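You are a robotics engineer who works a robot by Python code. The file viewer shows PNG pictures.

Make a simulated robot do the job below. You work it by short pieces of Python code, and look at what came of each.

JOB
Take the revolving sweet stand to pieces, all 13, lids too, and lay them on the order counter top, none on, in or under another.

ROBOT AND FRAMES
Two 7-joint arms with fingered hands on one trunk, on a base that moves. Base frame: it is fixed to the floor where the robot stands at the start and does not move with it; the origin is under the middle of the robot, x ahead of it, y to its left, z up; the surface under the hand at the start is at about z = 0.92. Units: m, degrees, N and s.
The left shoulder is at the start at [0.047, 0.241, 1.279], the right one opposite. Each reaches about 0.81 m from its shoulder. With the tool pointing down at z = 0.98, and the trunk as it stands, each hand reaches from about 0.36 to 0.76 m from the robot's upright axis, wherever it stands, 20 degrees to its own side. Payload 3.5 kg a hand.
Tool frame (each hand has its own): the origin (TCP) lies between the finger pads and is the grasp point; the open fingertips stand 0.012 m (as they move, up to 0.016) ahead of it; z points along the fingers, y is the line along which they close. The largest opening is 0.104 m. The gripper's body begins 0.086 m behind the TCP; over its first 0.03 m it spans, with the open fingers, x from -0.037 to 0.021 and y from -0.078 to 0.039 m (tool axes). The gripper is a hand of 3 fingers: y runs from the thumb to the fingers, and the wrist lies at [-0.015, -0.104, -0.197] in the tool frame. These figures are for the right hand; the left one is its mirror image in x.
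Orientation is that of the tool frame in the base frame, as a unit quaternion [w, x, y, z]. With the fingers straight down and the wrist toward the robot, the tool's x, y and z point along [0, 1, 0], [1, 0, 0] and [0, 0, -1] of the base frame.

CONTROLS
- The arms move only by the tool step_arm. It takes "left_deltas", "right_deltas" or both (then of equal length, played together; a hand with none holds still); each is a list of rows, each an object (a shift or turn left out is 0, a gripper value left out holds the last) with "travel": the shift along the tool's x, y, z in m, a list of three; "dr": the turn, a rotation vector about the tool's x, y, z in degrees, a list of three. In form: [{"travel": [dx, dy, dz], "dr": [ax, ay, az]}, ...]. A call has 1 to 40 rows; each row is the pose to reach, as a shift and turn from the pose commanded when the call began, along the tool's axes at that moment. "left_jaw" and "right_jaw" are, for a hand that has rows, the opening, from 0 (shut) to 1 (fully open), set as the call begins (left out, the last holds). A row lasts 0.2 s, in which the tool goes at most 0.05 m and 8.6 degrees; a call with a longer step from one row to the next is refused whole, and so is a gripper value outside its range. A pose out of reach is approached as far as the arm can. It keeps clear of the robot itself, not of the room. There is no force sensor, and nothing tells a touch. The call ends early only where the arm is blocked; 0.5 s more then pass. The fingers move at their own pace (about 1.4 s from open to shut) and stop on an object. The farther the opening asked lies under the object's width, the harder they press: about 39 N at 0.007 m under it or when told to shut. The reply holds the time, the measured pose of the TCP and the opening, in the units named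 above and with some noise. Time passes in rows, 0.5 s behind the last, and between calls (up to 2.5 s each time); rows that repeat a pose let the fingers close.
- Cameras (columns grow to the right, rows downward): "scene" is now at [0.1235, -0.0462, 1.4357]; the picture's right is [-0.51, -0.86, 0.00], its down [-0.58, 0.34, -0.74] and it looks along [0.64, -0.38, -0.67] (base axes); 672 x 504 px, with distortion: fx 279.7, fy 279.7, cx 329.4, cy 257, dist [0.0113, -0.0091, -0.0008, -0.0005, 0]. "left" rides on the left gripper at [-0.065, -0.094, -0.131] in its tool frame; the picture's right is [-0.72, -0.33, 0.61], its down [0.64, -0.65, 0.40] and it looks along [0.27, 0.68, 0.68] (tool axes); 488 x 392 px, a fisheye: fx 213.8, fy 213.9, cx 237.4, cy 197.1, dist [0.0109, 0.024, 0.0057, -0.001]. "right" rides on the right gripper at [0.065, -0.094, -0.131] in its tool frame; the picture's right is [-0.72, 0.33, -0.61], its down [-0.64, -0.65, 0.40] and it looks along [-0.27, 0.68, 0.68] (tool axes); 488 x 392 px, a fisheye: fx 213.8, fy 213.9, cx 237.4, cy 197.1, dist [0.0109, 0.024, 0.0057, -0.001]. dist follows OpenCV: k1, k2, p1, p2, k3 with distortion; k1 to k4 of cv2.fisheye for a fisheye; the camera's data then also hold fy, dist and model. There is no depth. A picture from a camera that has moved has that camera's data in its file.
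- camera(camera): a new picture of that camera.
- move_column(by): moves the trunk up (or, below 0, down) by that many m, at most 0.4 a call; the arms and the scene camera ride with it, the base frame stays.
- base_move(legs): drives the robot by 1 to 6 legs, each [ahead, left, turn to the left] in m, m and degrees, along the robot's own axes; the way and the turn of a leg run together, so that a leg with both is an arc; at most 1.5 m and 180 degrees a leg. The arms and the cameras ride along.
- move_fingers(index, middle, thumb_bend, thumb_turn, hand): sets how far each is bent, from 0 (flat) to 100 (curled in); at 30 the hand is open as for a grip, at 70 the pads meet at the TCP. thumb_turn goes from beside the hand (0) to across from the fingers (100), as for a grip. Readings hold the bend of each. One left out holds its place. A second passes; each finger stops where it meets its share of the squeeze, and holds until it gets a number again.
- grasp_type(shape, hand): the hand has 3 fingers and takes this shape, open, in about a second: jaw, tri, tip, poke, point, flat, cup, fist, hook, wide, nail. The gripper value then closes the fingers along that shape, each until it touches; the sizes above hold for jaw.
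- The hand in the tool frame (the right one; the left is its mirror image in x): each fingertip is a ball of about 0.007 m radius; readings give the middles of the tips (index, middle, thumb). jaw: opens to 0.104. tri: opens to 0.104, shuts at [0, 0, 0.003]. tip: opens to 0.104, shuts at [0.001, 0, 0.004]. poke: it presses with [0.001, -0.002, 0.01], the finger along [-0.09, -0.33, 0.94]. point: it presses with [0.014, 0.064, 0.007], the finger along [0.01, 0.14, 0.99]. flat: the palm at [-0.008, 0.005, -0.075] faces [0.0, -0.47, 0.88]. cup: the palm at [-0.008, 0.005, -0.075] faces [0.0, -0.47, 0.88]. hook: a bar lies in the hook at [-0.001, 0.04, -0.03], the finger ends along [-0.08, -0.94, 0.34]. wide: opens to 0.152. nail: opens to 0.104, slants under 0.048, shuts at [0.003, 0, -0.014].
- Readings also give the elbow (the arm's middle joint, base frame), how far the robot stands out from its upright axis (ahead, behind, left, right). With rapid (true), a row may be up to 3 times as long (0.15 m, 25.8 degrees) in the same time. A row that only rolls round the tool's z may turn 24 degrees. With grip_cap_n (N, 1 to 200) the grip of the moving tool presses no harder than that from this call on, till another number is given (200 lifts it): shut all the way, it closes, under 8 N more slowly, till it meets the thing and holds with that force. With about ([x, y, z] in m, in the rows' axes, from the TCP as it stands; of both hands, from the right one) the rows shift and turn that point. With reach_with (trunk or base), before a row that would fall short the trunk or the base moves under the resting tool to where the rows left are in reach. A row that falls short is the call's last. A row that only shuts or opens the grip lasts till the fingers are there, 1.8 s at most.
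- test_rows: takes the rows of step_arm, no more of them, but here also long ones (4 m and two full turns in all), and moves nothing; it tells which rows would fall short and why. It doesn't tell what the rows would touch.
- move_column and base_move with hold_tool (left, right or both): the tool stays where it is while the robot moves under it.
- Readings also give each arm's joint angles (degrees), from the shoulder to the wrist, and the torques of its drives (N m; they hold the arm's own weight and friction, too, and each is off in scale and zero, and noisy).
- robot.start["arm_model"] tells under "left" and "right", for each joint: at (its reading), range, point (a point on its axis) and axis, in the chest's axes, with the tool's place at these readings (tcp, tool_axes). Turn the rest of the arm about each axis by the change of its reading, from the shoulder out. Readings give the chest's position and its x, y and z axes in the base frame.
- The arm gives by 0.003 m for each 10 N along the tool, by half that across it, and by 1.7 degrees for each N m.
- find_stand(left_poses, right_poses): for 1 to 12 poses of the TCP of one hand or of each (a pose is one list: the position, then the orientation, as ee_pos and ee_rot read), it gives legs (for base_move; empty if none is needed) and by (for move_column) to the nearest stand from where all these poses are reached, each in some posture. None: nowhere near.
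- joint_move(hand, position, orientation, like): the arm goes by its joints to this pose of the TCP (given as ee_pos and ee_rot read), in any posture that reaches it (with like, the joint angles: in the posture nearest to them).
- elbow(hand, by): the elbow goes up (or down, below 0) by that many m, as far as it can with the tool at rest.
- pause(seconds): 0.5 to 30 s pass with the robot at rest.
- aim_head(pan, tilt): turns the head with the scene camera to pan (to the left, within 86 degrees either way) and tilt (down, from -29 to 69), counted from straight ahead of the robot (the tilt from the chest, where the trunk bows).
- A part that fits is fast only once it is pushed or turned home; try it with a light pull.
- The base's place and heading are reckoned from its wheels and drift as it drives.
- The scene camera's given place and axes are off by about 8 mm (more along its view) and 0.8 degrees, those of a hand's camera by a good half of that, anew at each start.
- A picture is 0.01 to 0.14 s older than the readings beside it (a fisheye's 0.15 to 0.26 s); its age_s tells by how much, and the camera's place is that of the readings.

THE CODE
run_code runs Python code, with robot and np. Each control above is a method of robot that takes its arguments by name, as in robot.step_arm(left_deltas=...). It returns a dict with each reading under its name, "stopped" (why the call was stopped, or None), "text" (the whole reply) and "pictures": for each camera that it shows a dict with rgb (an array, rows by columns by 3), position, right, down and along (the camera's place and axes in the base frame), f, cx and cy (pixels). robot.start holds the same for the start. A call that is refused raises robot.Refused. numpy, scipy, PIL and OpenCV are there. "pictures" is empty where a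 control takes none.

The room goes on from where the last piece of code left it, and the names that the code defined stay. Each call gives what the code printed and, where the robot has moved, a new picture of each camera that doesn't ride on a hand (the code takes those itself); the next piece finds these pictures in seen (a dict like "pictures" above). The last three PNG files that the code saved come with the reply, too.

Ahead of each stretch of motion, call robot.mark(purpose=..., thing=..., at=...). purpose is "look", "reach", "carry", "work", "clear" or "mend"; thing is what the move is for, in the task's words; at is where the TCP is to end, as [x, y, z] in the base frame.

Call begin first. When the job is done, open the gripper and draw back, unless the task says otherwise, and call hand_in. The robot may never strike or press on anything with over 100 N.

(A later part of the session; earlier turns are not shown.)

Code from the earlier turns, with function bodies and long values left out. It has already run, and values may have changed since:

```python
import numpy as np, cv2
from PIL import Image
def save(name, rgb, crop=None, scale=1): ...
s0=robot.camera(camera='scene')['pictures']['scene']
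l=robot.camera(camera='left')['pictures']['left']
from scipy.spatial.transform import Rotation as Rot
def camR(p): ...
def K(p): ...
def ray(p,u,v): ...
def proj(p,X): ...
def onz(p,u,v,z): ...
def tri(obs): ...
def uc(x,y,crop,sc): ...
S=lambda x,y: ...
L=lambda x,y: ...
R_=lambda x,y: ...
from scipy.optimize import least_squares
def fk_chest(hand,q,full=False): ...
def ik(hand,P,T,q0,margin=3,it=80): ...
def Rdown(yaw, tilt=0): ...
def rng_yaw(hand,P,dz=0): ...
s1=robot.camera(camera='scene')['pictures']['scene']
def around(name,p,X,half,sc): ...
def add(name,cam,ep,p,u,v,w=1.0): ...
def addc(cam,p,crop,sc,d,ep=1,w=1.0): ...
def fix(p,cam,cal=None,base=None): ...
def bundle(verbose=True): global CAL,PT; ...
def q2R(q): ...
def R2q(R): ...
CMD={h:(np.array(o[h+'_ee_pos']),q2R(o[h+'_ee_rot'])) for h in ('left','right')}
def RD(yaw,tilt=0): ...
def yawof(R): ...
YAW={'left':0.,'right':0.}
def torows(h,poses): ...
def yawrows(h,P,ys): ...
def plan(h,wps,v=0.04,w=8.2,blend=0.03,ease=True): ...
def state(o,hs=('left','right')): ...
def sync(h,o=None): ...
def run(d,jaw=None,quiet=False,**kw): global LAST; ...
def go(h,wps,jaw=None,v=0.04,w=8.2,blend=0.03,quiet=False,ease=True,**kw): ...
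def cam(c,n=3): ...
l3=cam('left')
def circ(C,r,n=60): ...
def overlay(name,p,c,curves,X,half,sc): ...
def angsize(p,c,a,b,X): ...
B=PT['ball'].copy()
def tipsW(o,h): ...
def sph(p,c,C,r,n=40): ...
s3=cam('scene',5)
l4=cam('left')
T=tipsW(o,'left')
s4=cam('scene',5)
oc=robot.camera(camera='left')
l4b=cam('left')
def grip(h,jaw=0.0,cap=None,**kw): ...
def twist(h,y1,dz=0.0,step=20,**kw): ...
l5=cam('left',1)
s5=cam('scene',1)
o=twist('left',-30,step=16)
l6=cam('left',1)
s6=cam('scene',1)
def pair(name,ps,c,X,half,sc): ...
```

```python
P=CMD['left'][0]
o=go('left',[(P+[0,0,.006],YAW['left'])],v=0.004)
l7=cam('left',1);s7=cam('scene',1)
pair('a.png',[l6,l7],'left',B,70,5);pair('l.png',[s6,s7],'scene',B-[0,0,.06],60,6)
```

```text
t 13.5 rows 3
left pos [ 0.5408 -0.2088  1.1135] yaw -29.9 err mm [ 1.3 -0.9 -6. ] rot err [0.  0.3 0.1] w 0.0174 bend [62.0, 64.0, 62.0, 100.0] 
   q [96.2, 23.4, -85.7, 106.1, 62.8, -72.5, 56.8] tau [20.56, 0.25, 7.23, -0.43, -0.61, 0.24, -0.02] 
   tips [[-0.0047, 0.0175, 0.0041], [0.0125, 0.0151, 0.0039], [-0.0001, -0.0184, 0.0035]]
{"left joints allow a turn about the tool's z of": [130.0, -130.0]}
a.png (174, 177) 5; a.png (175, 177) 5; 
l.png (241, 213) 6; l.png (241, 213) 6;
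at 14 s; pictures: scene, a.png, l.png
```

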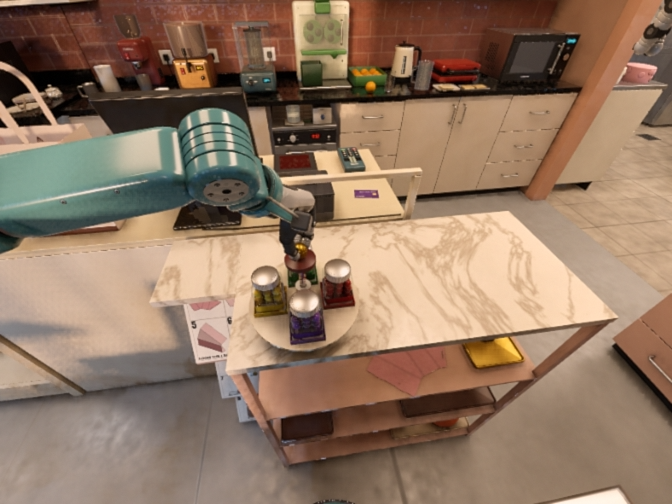

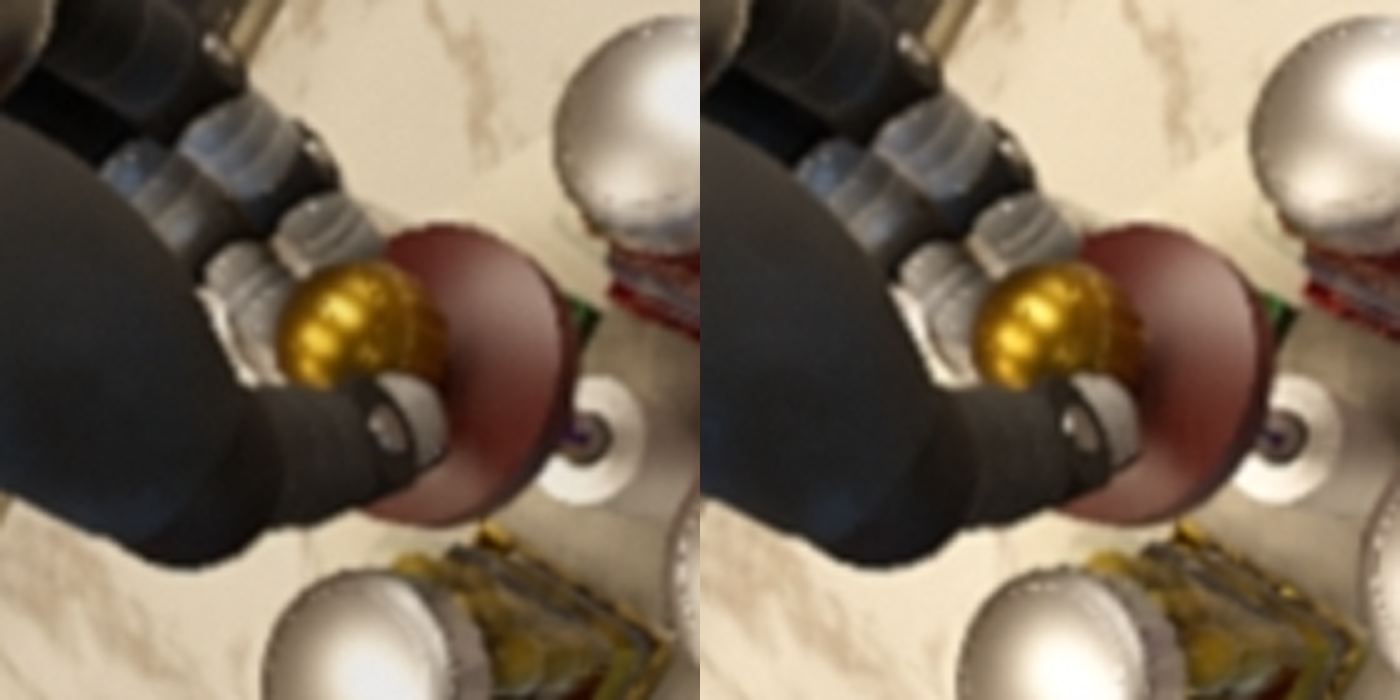

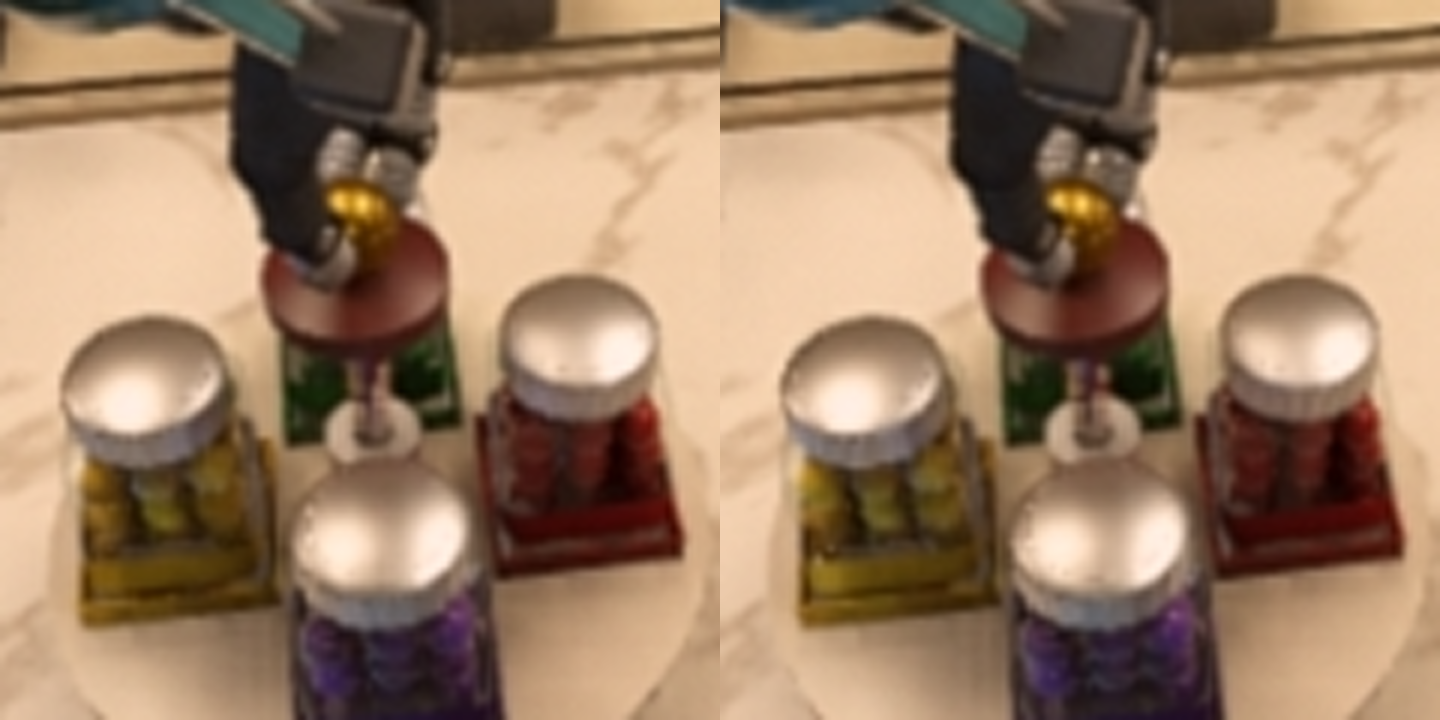

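```python
P=CMD['left'][0]
o=go('left',[(P-[0,0,.003],YAW['left']+6)],v=0.02,quiet=True)
o=twist('left',95,step=16)
l8=cam('left',1);s8=cam('scene',1)
pair('a.png',[l6,l8],'left',B,70,5);pair('l.png',[s6,s8],'scene',B-[0,0,.06],60,6)
```

```text
{"left joints allow a turn about the tool's z of": [130.0, -130.0]}
t 16.3 rows 9
left pos [ 0.5407 -0.2077  1.113 ] yaw 95.3 err mm [ 1.2  0.2 -3.5] rot err [-0.  -0.1  0.3] w 0.0181 bend [64.0, 65.0, 62.0, 100.0] 
   q [106.6, -17.8, -108.5, 46.9, 98.5, -116.1, 153.9] tau [17.91, 0.89, 2.54, -2.81, -0.11, -2.02, 0.0] 
   tips [[-0.0061, 0.0148, 0.0038], [0.0112, 0.0143, 0.003], [0.0003, -0.0193, 0.0016]]
{"left joints allow a turn about the tool's z of": [250.0, -10.0]}
a.png (174, 177) 5; a.png (175, 177) 5; 
l.png (241, 213) 6; l.png (242, 215) 6;
at 16 s; pictures: scene, a.png, l.png
```

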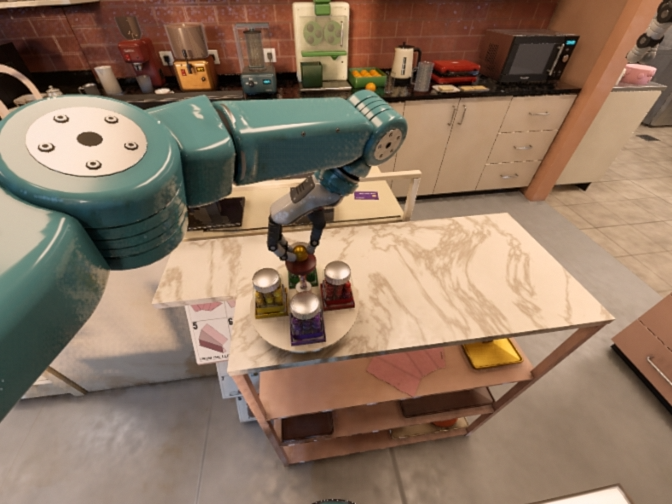

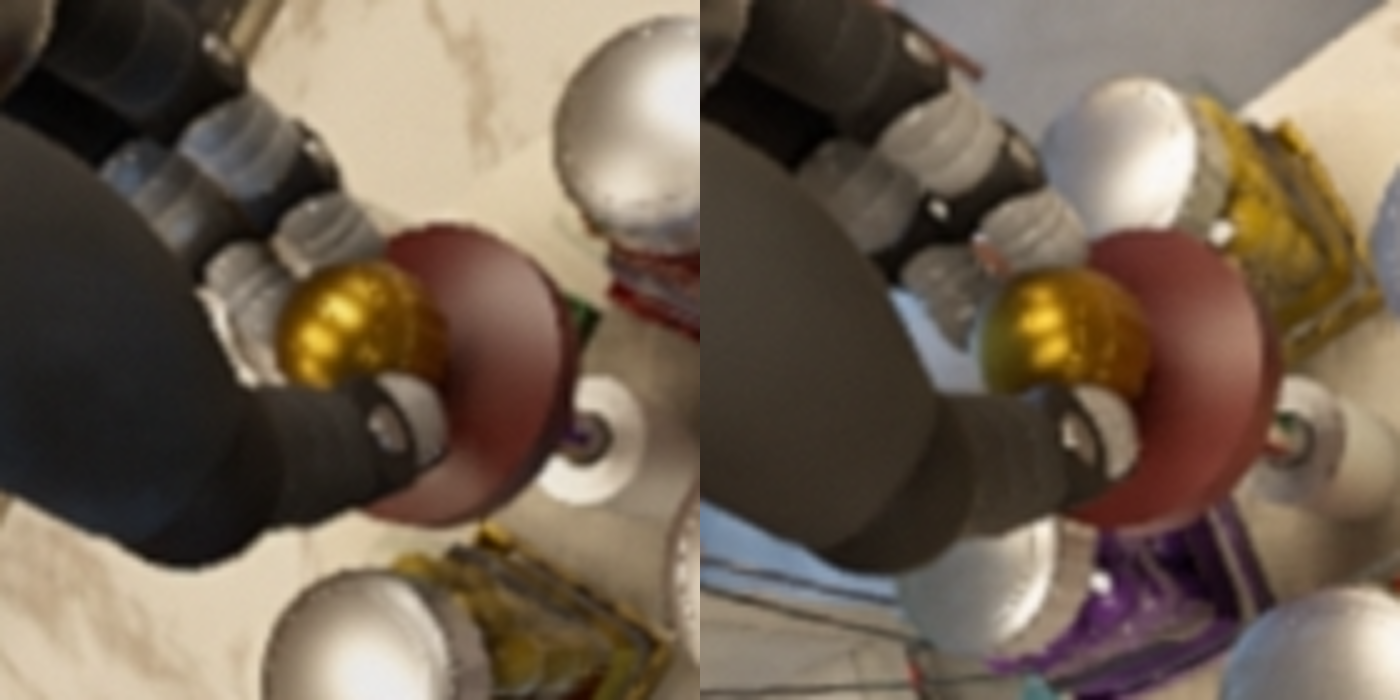

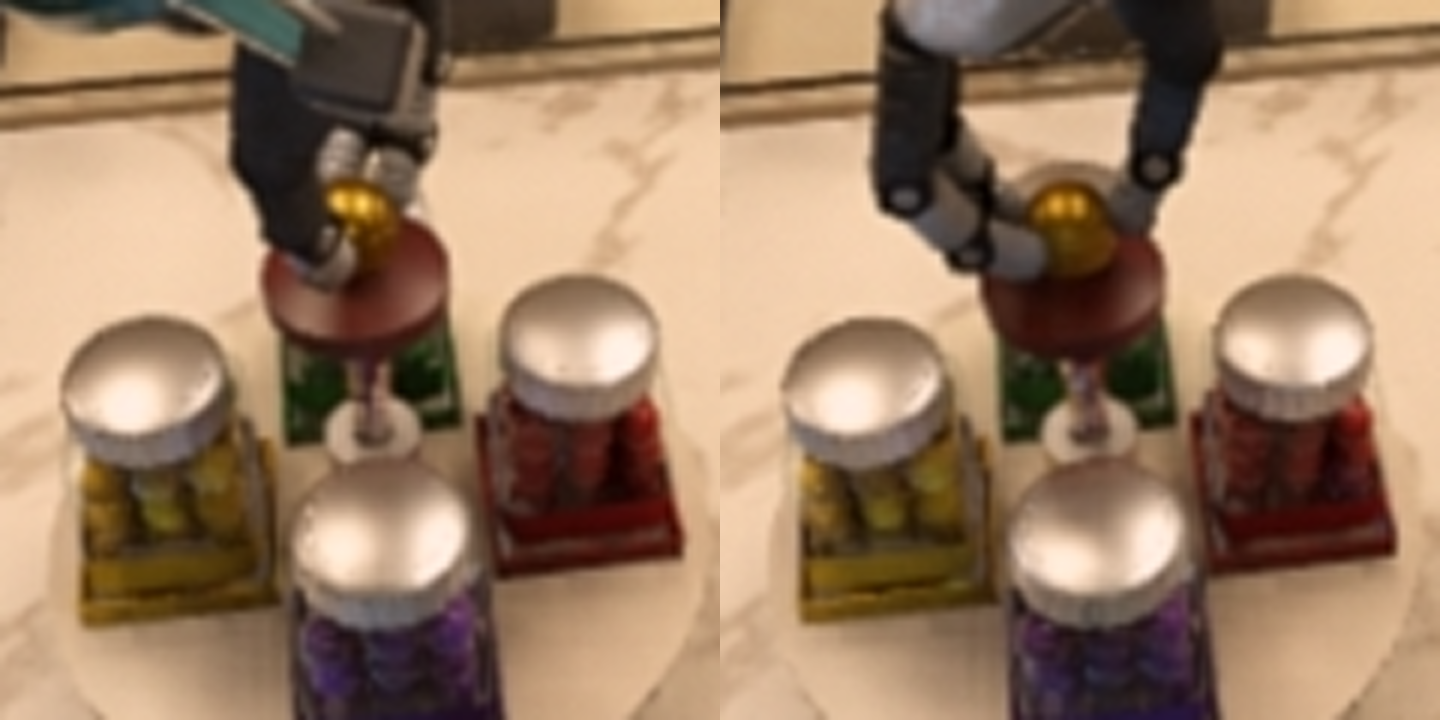

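```python
def zoom(name,ps,box,sc,gamma=1.0):
    x0,y0,x1,y1=box
    ims=[cv2.resize(((p['rgb'][y0:y1,x0:x1]/255.)**gamma*255).astype(np.uint8),None,fx=sc,fy=sc,interpolation=cv2.INTER_LANCZOS4) for p in ps]
    Image.fromarray(np.hstack(ims)).save(name)
l8=cam('left',6);s8=cam('scene',6)
zoom('a.png',[l5,l6,l8],(222,215,302,290),7,0.7)
zoom('l.png',[s1,s6,s8],(280,235,322,295),13,0.7)
```

```text
at 16 s; pictures: a.png, l.png
```

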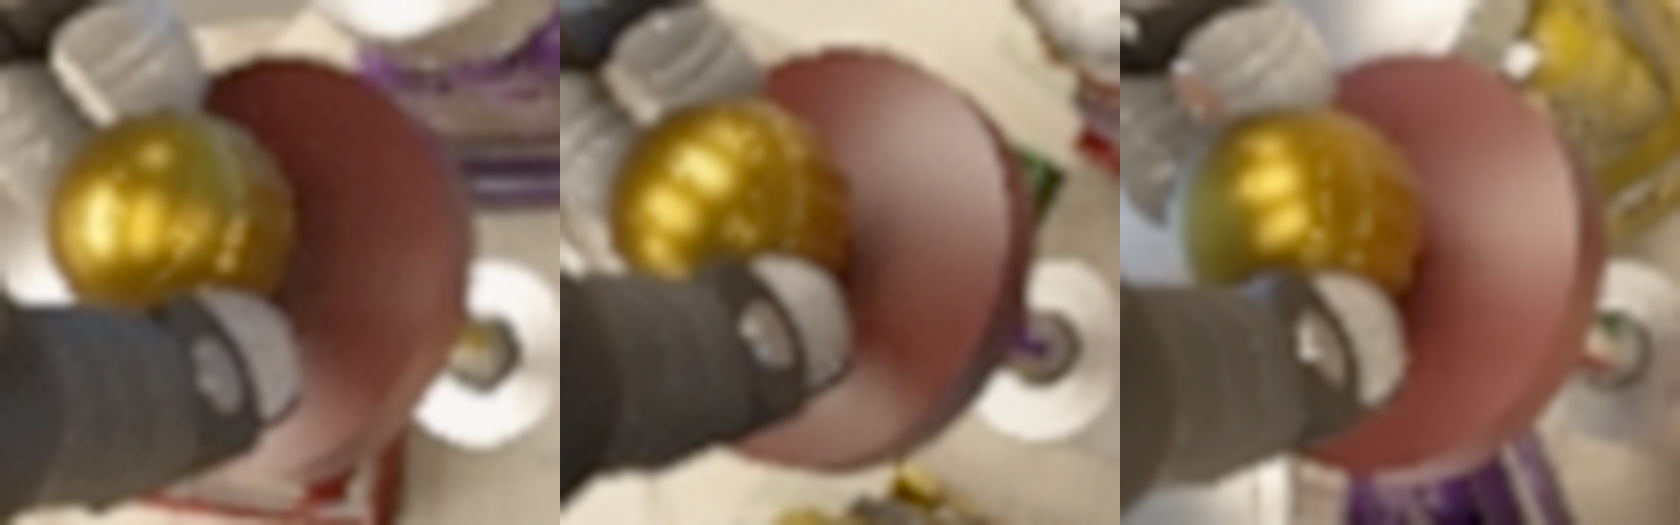

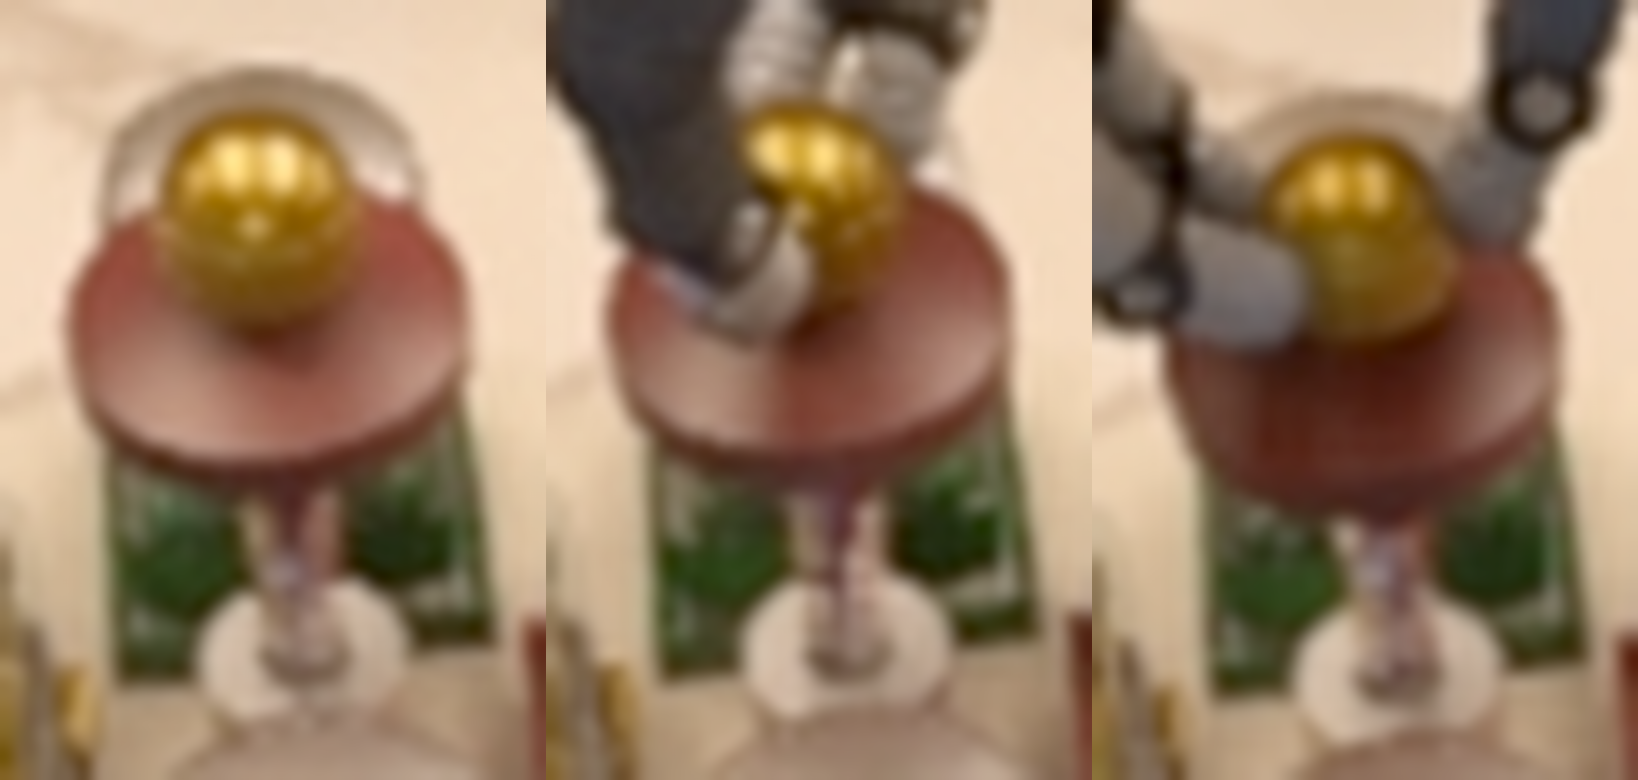

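```python
def rewind(h,P,y1,jaw,step=21):
    P0,R=CMD[h];y0=YAW[h]
    o=run({h:([(np.array(P),R)],y0)},{h:jaw},quiet=True)
    return twist(h,y1,step=step,quiet=True)
robot.mark(purpose='work',thing='ball knob of the sweet stand',at=[float(B[0]),float(B[1]),1.116])
def stroke_back(h,P,y1,jaw,step=21):
    P=np.array(P,float);R=CMD[h][1];y0=YAW[h];n=int(np.ceil(abs(y1-y0)/step))+1
    wts=np.ones(n);wts[0]=.5;wts[-1]=.5;s=np.cumsum(wts)/wts.sum()
    ps=[(P,R)]+[(P,R@Rot.from_euler('z',-(y1-y0)*t,degrees=True).as_matrix()) for t in s]
    return run({h:(ps,y1)},{h:jaw})
o=stroke_back('left',[0.5402,-0.2078,1.1155],-140,0.45)
o=grip('left',0,20)
P=CMD['left'][0]
o=go('left',[(P+[0,0,.003],YAW['left']+6)],v=0.02,quiet=True)
o=twist('left',-30,step=16)
l9=cam('left',3);s9=cam('scene',3)
zoom('a.png',[l6,l9],(212,205,312,300),7,0.7)
zoom('l.png',[s6,s9],(275,230,327,295),13,0.7)
```

```text
t 19.5 rows 14
left pos [ 0.5392 -0.2062  1.1149] yaw -140.0 err mm [-1.   1.6 -0.6] rot err [-0.5  0.1 -0. ] w 0.0472 bend [52.0, 52.0, 51.0, 100.0] 
   q [93.9, 1.8, -82.2, 44.9, 121.6, -98.4, -92.7] tau [19.5, -1.03, 3.29, 1.42, 0.32, 0.13, 0.04] 
   tips [[-0.006, 0.0303, 0.0033], [0.0104, 0.0299, 0.0043], [-0.0002, -0.0323, 0.0024]]
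{"left joints allow a turn about the tool's z of": [20.0, -240.0]}
t 21.2 rows 1
left pos [ 0.5397 -0.2064  1.115 ] yaw -140.0 err mm [-0.5  1.4 -0.5] rot err [-0.  -0.3 -0. ] w 0.0214 bend [62.0, 64.0, 61.0, 100.0] 
   q [94.0, 1.7, -82.3, 44.8, 121.4, -98.4, -92.5] tau [19.63, 0.26, 3.36, -0.08, 0.33, -0.16, 0.03] 
   tips [[-0.0059, 0.0171, 0.0046], [0.0111, 0.0161, 0.0038], [-0.0004, -0.0181, 0.0034]]
{"left joints allow a turn about the tool's z of": [20.0, -240.0]}
{"left joints allow a turn about the tool's z of": [20.0, -240.0]}
t 24.1 rows 8
left pos [ 0.5417 -0.2079  1.1192] yaw -30.0 err mm [ 1.5 -0.1  0.7] rot err [-0.6 -0.3  0. ] w 0.0186 bend [64.0, 65.0, 62.0, 100.0] 
   q [113.2, 22.2, -105.2, 105.9, 71.3, -56.6, 63.6] tau [13.41, 0.99, 3.48, -1.5, -0.2, -0.38, -0.03] 
   tips [[-0.0062, 0.015, 0.0038], [0.0114, 0.014, 0.0039], [-0.0012, -0.0161, 0.002]]
{"left joints allow a turn about the tool's z of": [130.0, -130.0]}
at 24 s; pictures: scene, a.png, l.png
```

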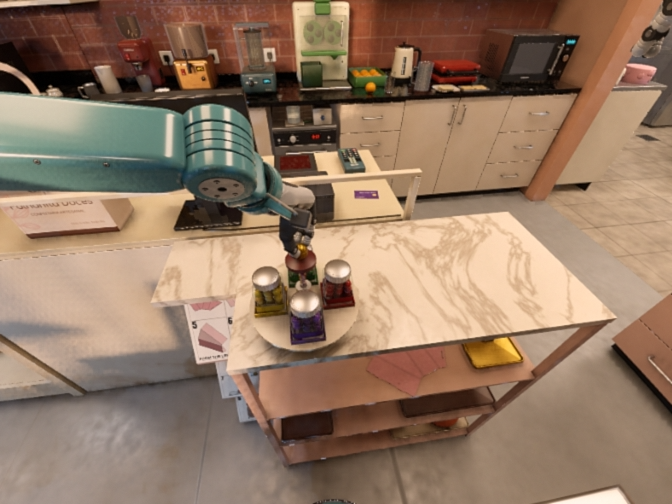

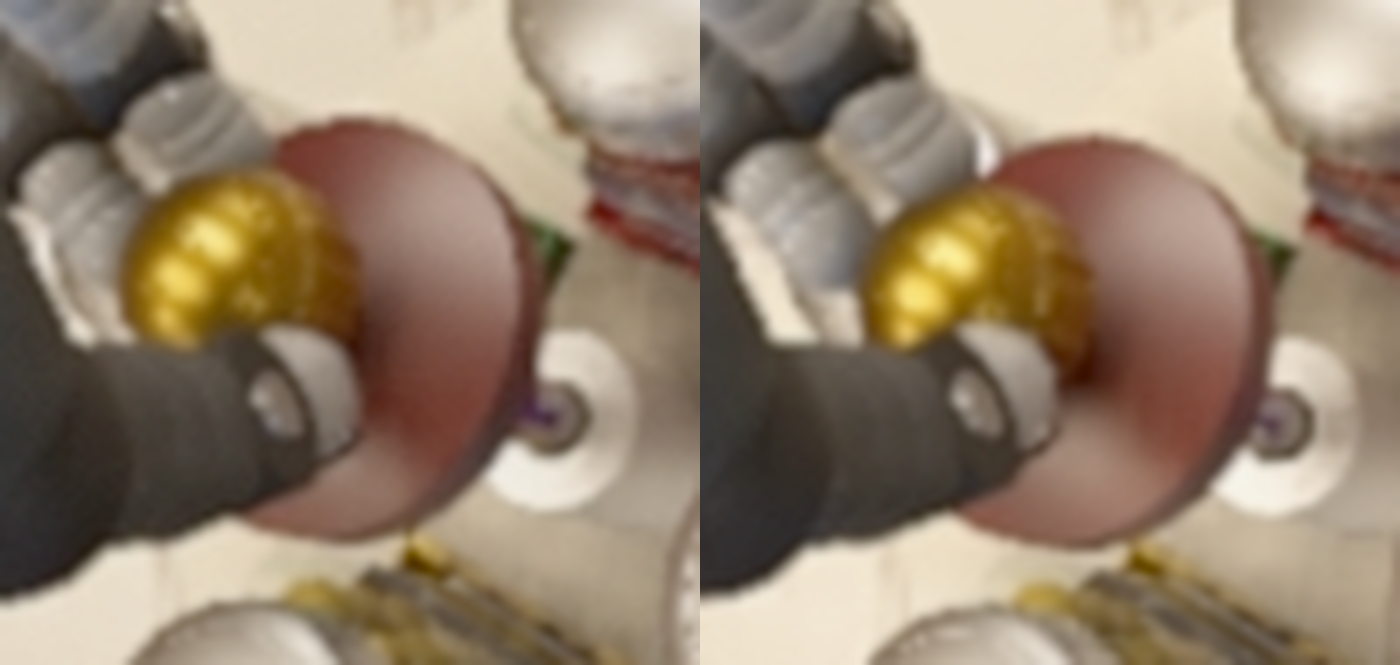

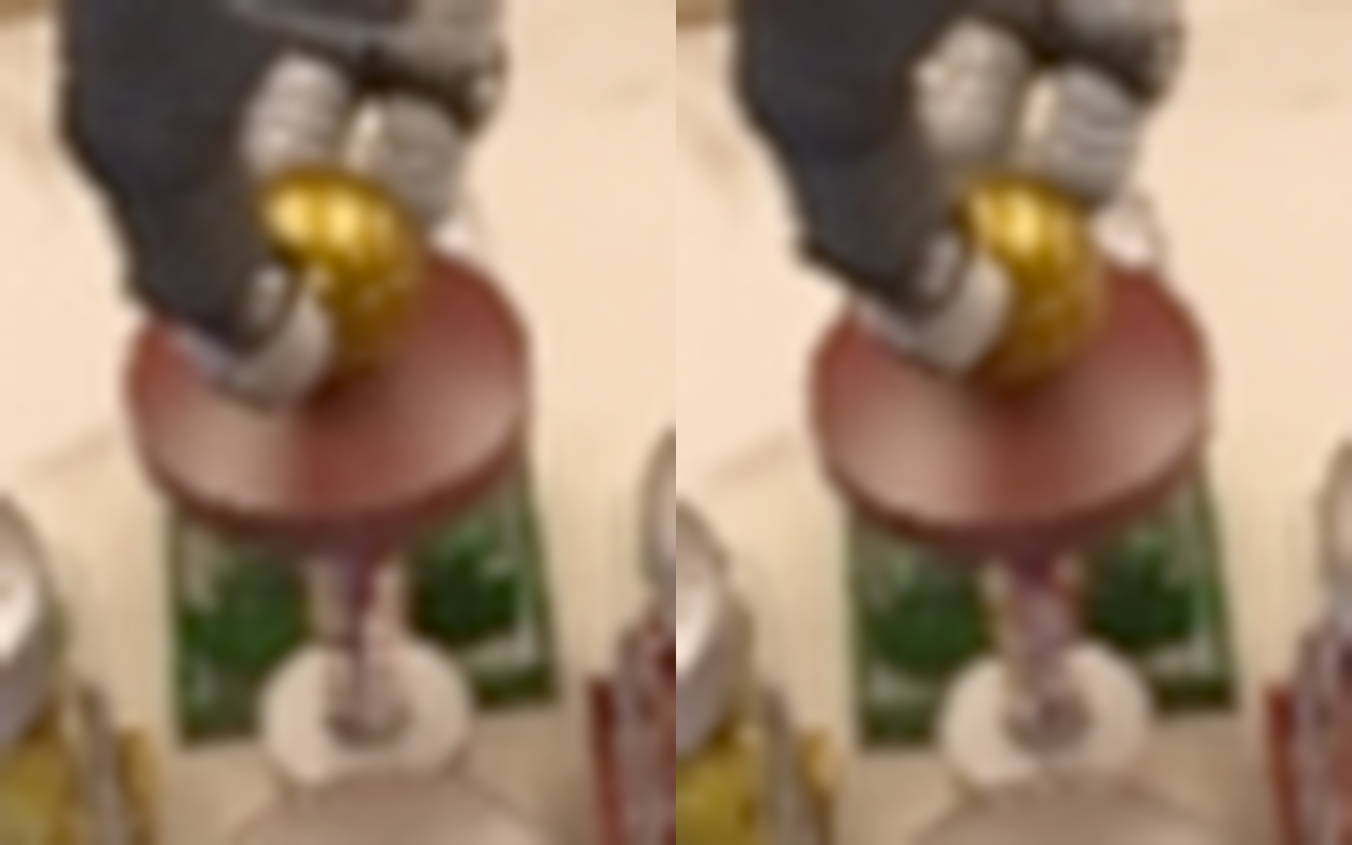

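```python
def up(p,box,sc=8):
    x0,y0,x1,y1=box;return cv2.resize(p['rgb'][y0:y1,x0:x1].astype(np.float32),None,fx=sc,fy=sc,interpolation=cv2.INTER_CUBIC)
ims=[]
for nm,p in [('s1',s1),('s3',s3),('s5',s5),('s6',s6),('s7',s7),('s8',s8),('s9',s9)]:
    im=up(p,(282,236,320,282));Rr,G,Bb=im[...,0],im[...,1],im[...,2]
    gold=(G-Bb)/(Rr+G+Bb+30); red=(Rr-G)/(Rr+G+Bb+30)
    m=(gold>0.17)&(Rr>G);m[150:]=0
    ys,xs=np.nonzero(m);top=np.percentile(ys,0.5)/8
    m2=(red>0.13)&(gold<0.1);m2[:200]=0;m2[:,110:215]=0;m2[310:]=0
    ys2,xs2=np.nonzero(m2[:,70:250]);bot=np.percentile(ys2,98)/8
    print(nm,round(top,2),round(bot,2),round(bot-top,2))
    v=im.clip(0,255).astype(np.uint8).copy();v[m]=v[m]*.5+np.array([0,0,127]);v[m2]=v[m2]*.5+np.array([0,127,0]);ims.append(v)
Image.fromarray(np.hstack(ims)).save('a.png')
```

```text
s1 7.62 34.75 27.12
s3 7.12 35.0 27.88
s5 8.62 36.0 27.38
s6 7.0 35.25 28.25
s7 6.88 35.25 28.38
s8 9.38 37.38 28.0
s9 7.5 35.75 28.25
at 24 s; pictures: none, as the robot has not moved
```

```python
from scipy.ndimage import map_coordinates, gaussian_filter
def edges(p,uv,ctr,rng=3.0):
    im=np.sqrt(p['rgb'].astype(float)/255);out=[];st=[]
    t=np.gradient(uv,axis=0);nrm=np.c_[t[:,1],-t[:,0]];nrm/=np.linalg.norm(nrm,axis=1)[:,None]
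    ss=np.arange(-rng,rng+.01,.1)
    for a,n in zip(uv,nrm):
        pr=0
        for k in (-.7,0,.7):
            q=a+np.outer(ss,n)+k*np.array([-n[1],n[0]])
            pr=pr+np.stack([map_coordinates(im[...,c],[q[:,1],q[:,0]],order=3) if False else map_coordinates(im[...,c],[q[:,1],q[:,0]],order=1) for c in range(3)],1)
        g=np.linalg.norm(np.gradient(gaussian_filter(pr,(5,0),mode='nearest'),axis=0),axis=1);i=g.argmax()
        out.append(a+ss[i]*n);st.append(g[i] if 2<i<len(ss)-3 else 0)
    return np.array(out),np.array(st)
def fitcirc(p,c,C,r,free='xyz',angs=None,rng=3.,it=3):
    q=fix(p,c);x=np.r_[C,r].astype(float);idx=['xyzr'.index(k) for k in free]
    for k in range(it):
        uv=proj(q,circ(x[:3],x[3],90));e,st=edges(p,uv,None,rng if k==0 else min(rng,2.));ok=st>0.25*np.percentile(st,70)
        if angs is not None:
            a=np.degrees(np.arctan2(*(uv-uv.mean(0)).T[::-1]))%360;ok&=np.any([((a-a0)%360)<((a1-a0)%360) for a0,a1 in angs],0)
        D=np.array([ray(q,*a) for a in e[ok]])
        def res(z):
            y=x.copy();y[idx]=z;Pp=q['position']+D*((y[2]-q['position'][2])/D[:,2])[:,None];return (np.linalg.norm(Pp[:,:2]-y[:2],axis=1)-y[3])*1000
        s=least_squares(res,x[idx],loss='cauchy',f_scale=.3,x_scale=.001);x[idx]=s.x
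    return x,np.median(np.abs(s.fun)),ok.sum()
def fitball(p,c,C,r,angs):
    q=fix(p,c);C=np.array(C,float)
    for k in range(3):
        uv=proj(q,sph(p,c,C,r,90));e,st=edges(p,uv,None,3);a=np.degrees(np.arctan2(*(uv-uv.mean(0)).T[::-1]))%360
        ok=(st>0)&np.any([((a-a0)%360)<((a1-a0)%360) for a0,a1 in angs],0);D=np.array([ray(q,*a) for a in e[ok]]);dist=np.linalg.norm(C-q['position'])
        def res(z):
            w=z-q['position'];return np.r_[(np.linalg.norm(np.cross(D,w),axis=1)-r)*1000,(np.linalg.norm(w)-dist)*1e4]
        s=least_squares(res,C,loss='cauchy',f_scale=.3,x_scale=.001);C=s.x
    return C,np.median(np.abs(s.fun))
for nm,p in [('l3',l3),('l4',l4),('l5',l5),('l6',l6),('l7',l7),('l8',l8),('l9',l9)]:
    x,e,n=fitcirc(p,'left',[B[0],B[1],1.0885],0.028,'xy',[(255,315),(80,110)],rng=4)
    x2,e2,n2=fitcirc(p,'left',[x[0],x[1],1.0885],0.028,'xy',[(255,315),(80,110)],rng=2)
    x3,e3,n3=fitcirc(p,'left',[x[0],x[1],1.0835],0.028,'xy',[(270,80)],rng=3)
    Cb,eb=fitball(p,'left',B,0.0133,[(150,300)])
    q=fix(p,'left');d=Cb-q['position'];hd=d[:2]/np.linalg.norm(d[:2]);zb=q['position'][2]+d[2]*((x3[:2]-q['position'][:2])@hd)/np.linalg.norm(d[:2])
    print(nm,x2.round(4),x3.round(4),round(e3,2),'ball z',round(zb,4),round(eb,2))
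print(tri([(fix(s0,'scene'),194,368),(fix(s1,'scene'),198,362),(fix(l,'left'),304,276)]))
print(tri([(fix(s0,'scene'),219,406),(fix(s1,'scene'),221,398),(fix(l,'left'),325,281)]))
```

```text
l3 [ 0.5392 -0.2106  1.0885  0.028 ] [ 0.5396 -0.2098  1.0835  0.028 ] 0.23 ball z 1.1092 0.3
l4 [ 0.539  -0.2094  1.0885  0.028 ] [ 0.5396 -0.2082  1.0835  0.028 ] 0.43 ball z 1.1087 0.25
l5 [ 0.5392 -0.2097  1.0885  0.028 ] [ 0.5399 -0.2087  1.0835  0.028 ] 0.48 ball z 1.1089 0.14
l6 [ 0.5425 -0.21    1.0885  0.028 ] [ 0.5411 -0.2099  1.0835  0.028 ] 0.19 ball z 1.1099 0.11
l7 [ 0.5422 -0.2096  1.0885  0.028 ] [ 0.5408 -0.2096  1.0835  0.028 ] 0.12 ball z 1.1103 0.12
l8 [ 0.5407 -0.2063  1.0885  0.028 ] [ 0.5404 -0.2068  1.0835  0.028 ] 0.44 ball z 1.1095 0.24
l9 [ 0.5408 -0.2092  1.0885  0.028 ] [ 0.5397 -0.2092  1.0835  0.028 ] 0.18 ball z 1.1104 0.21
(array([0.6821, 0.1066, 0.6431]), [[-1.1, -0.4], [-3.3, 1.6], [2.4, -1.5]])
(array([0.6735, 0.1034, 0.3775]), [[-0.4, -0.8], [0.1, 1.1], [0.1, -0.2]])
at 24 s; pictures: none, as the robot has not moved
```

```python
P=CMD['left'][0]
o=go('left',[(P-[0,0,.002],YAW['left']+6)],v=0.02,quiet=True)
o=twist('left',95,step=18)
l10=cam('left',3);s10=cam('scene',3)
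def ballz(p):
    x,e,n=fitcirc(p,'left',[B[0],B[1],1.0885],0.028,'xy',[(255,315),(80,110)],rng=4)
    x3,e3,n3=fitcirc(p,'left',[x[0],x[1],1.0835],0.028,'xy',[(270,80)],rng=3)
    Cb,eb=fitball(p,'left',B+[0,0,.001],0.0133,[(150,300)])
    q=fix(p,'left');d=Cb-q['position'];hd=d[:2]/np.linalg.norm(d[:2]);zb=q['position'][2]+d[2]*((x3[:2]-q['position'][:2])@hd)/np.linalg.norm(d[:2])
    print(x3.round(4),round(e3,2),'ball z',round(zb,4),round(eb,2))
ballz(l10)
zoom('a.png',[l8,l10],(212,205,312,300),7,0.7)
zoom('l.png',[s8,s10],(275,230,327,295),13,0.7)
```

```text
{"left joints allow a turn about the tool's z of": [130.0, -130.0]}
t 26.7 rows 8
left pos [ 0.5413 -0.209   1.12  ] yaw 95.3 err mm [ 1.1 -1.2  3.5] rot err [-0.1 -0.3  0.3] w 0.0173 bend [65.0, 64.0, 63.0, 100.0] 
   q [107.5, -17.7, -108.5, 47.0, 98.9, -116.4, 153.7] tau [12.48, 1.26, 1.44, -1.45, 0.14, -0.21, -0.03] 
   tips [[-0.0062, 0.015, 0.0038], [0.0114, 0.014, 0.0039], [0.0002, -0.0175, 0.0021]]
{"left joints allow a turn about the tool's z of": [250.0, -10.0]}
[ 0.5408 -0.2075  1.0835  0.028 ] 0.25 ball z 1.1119 0.29
at 27 s; pictures: scene, a.png, l.png
```

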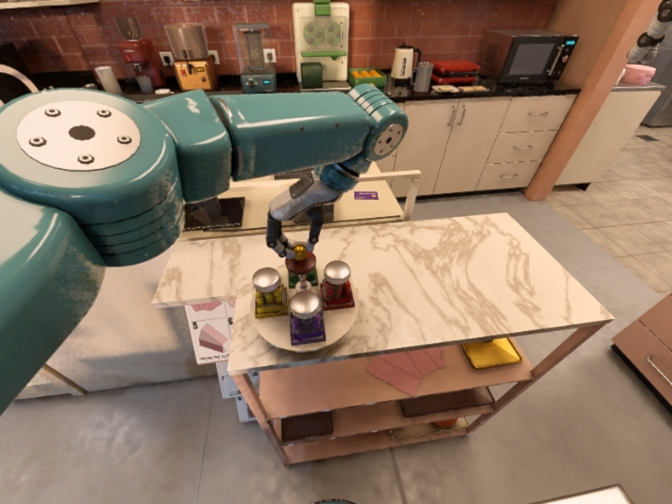

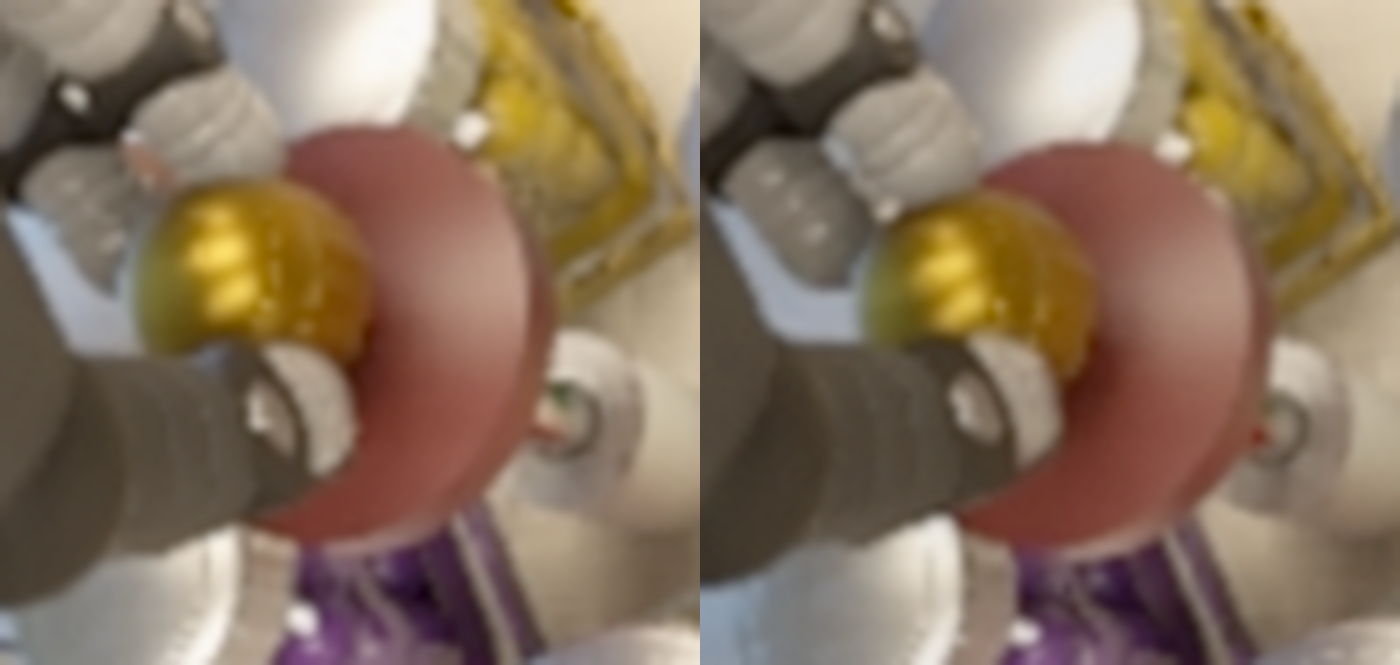

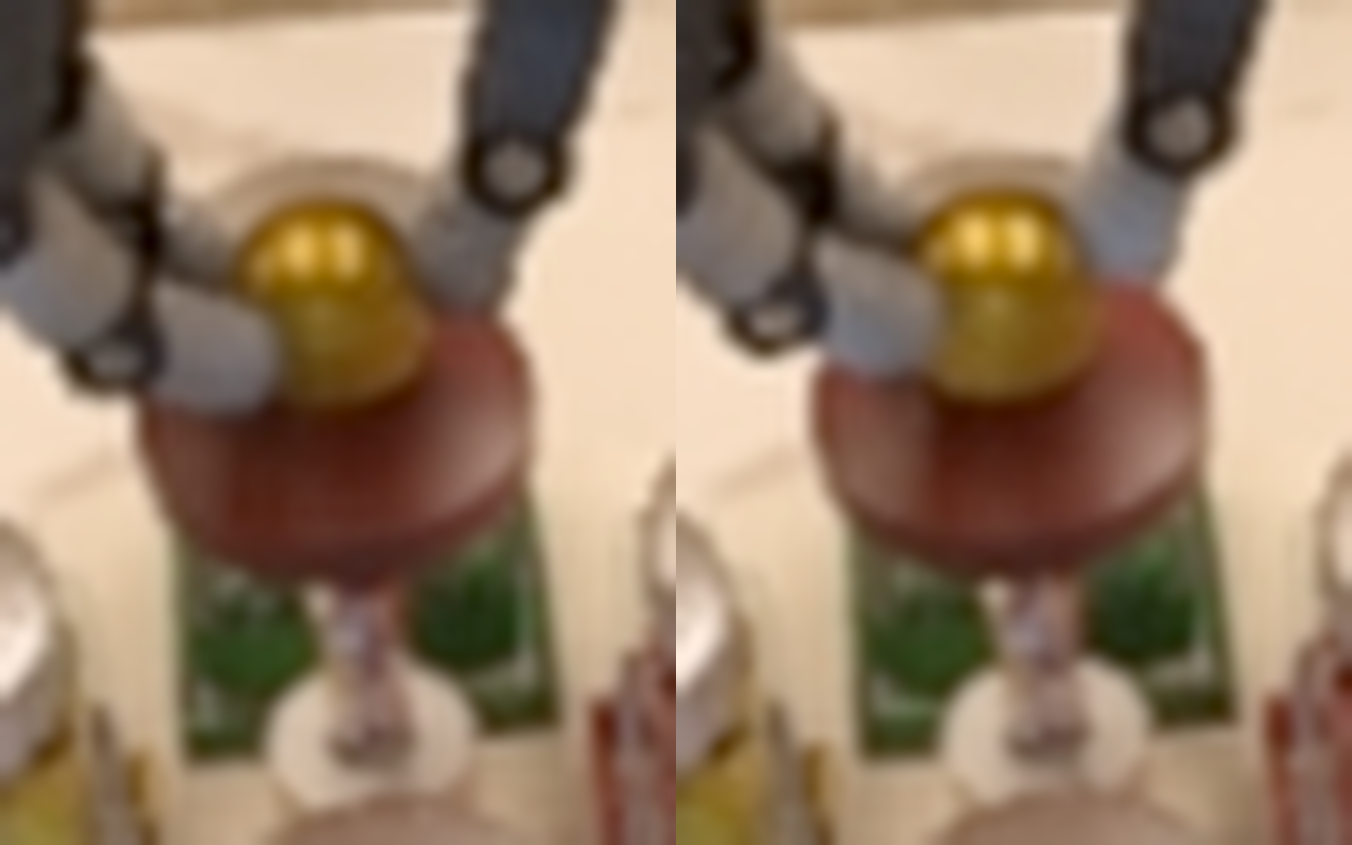

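```python
P=CMD['left'][0]
o=go('left',[(P+[0.0005,-.0005,.009],YAW['left']-3)],v=0.005)
l11=cam('left',3);s11=cam('scene',3)
ballz(l11)
zoom('a.png',[l10,l11],(212,205,312,300),7,0.7)
zoom('l.png',[s10,s11],(275,230,327,295),13,0.7)
```

```text
t 27.8 rows 3
left pos [ 0.5412 -0.2078  1.1256] yaw 92.2 err mm [0.5 0.5 0.1] rot err [-0.1 -0.3  0.2] w 0.0161 bend [68.0, 67.0, 63.0, 100.0] 
   q [109.0, -17.0, -108.9, 49.3, 99.1, -115.5, 151.7] tau [15.32, 1.52, 2.6, -2.69, -0.09, -0.61, -0.06] 
   tips [[-0.005, 0.0107, 0.0028], [0.0114, 0.0121, 0.0028], [-0.0027, -0.0129, 0.0027]]
{"left joints allow a turn about the tool's z of": [250.0, -10.0]}
[ 0.5392 -0.2054  1.0835  0.028 ] 0.26 ball z 1.1109 0.22
at 28 s; pictures: scene, a.png, l.png
```

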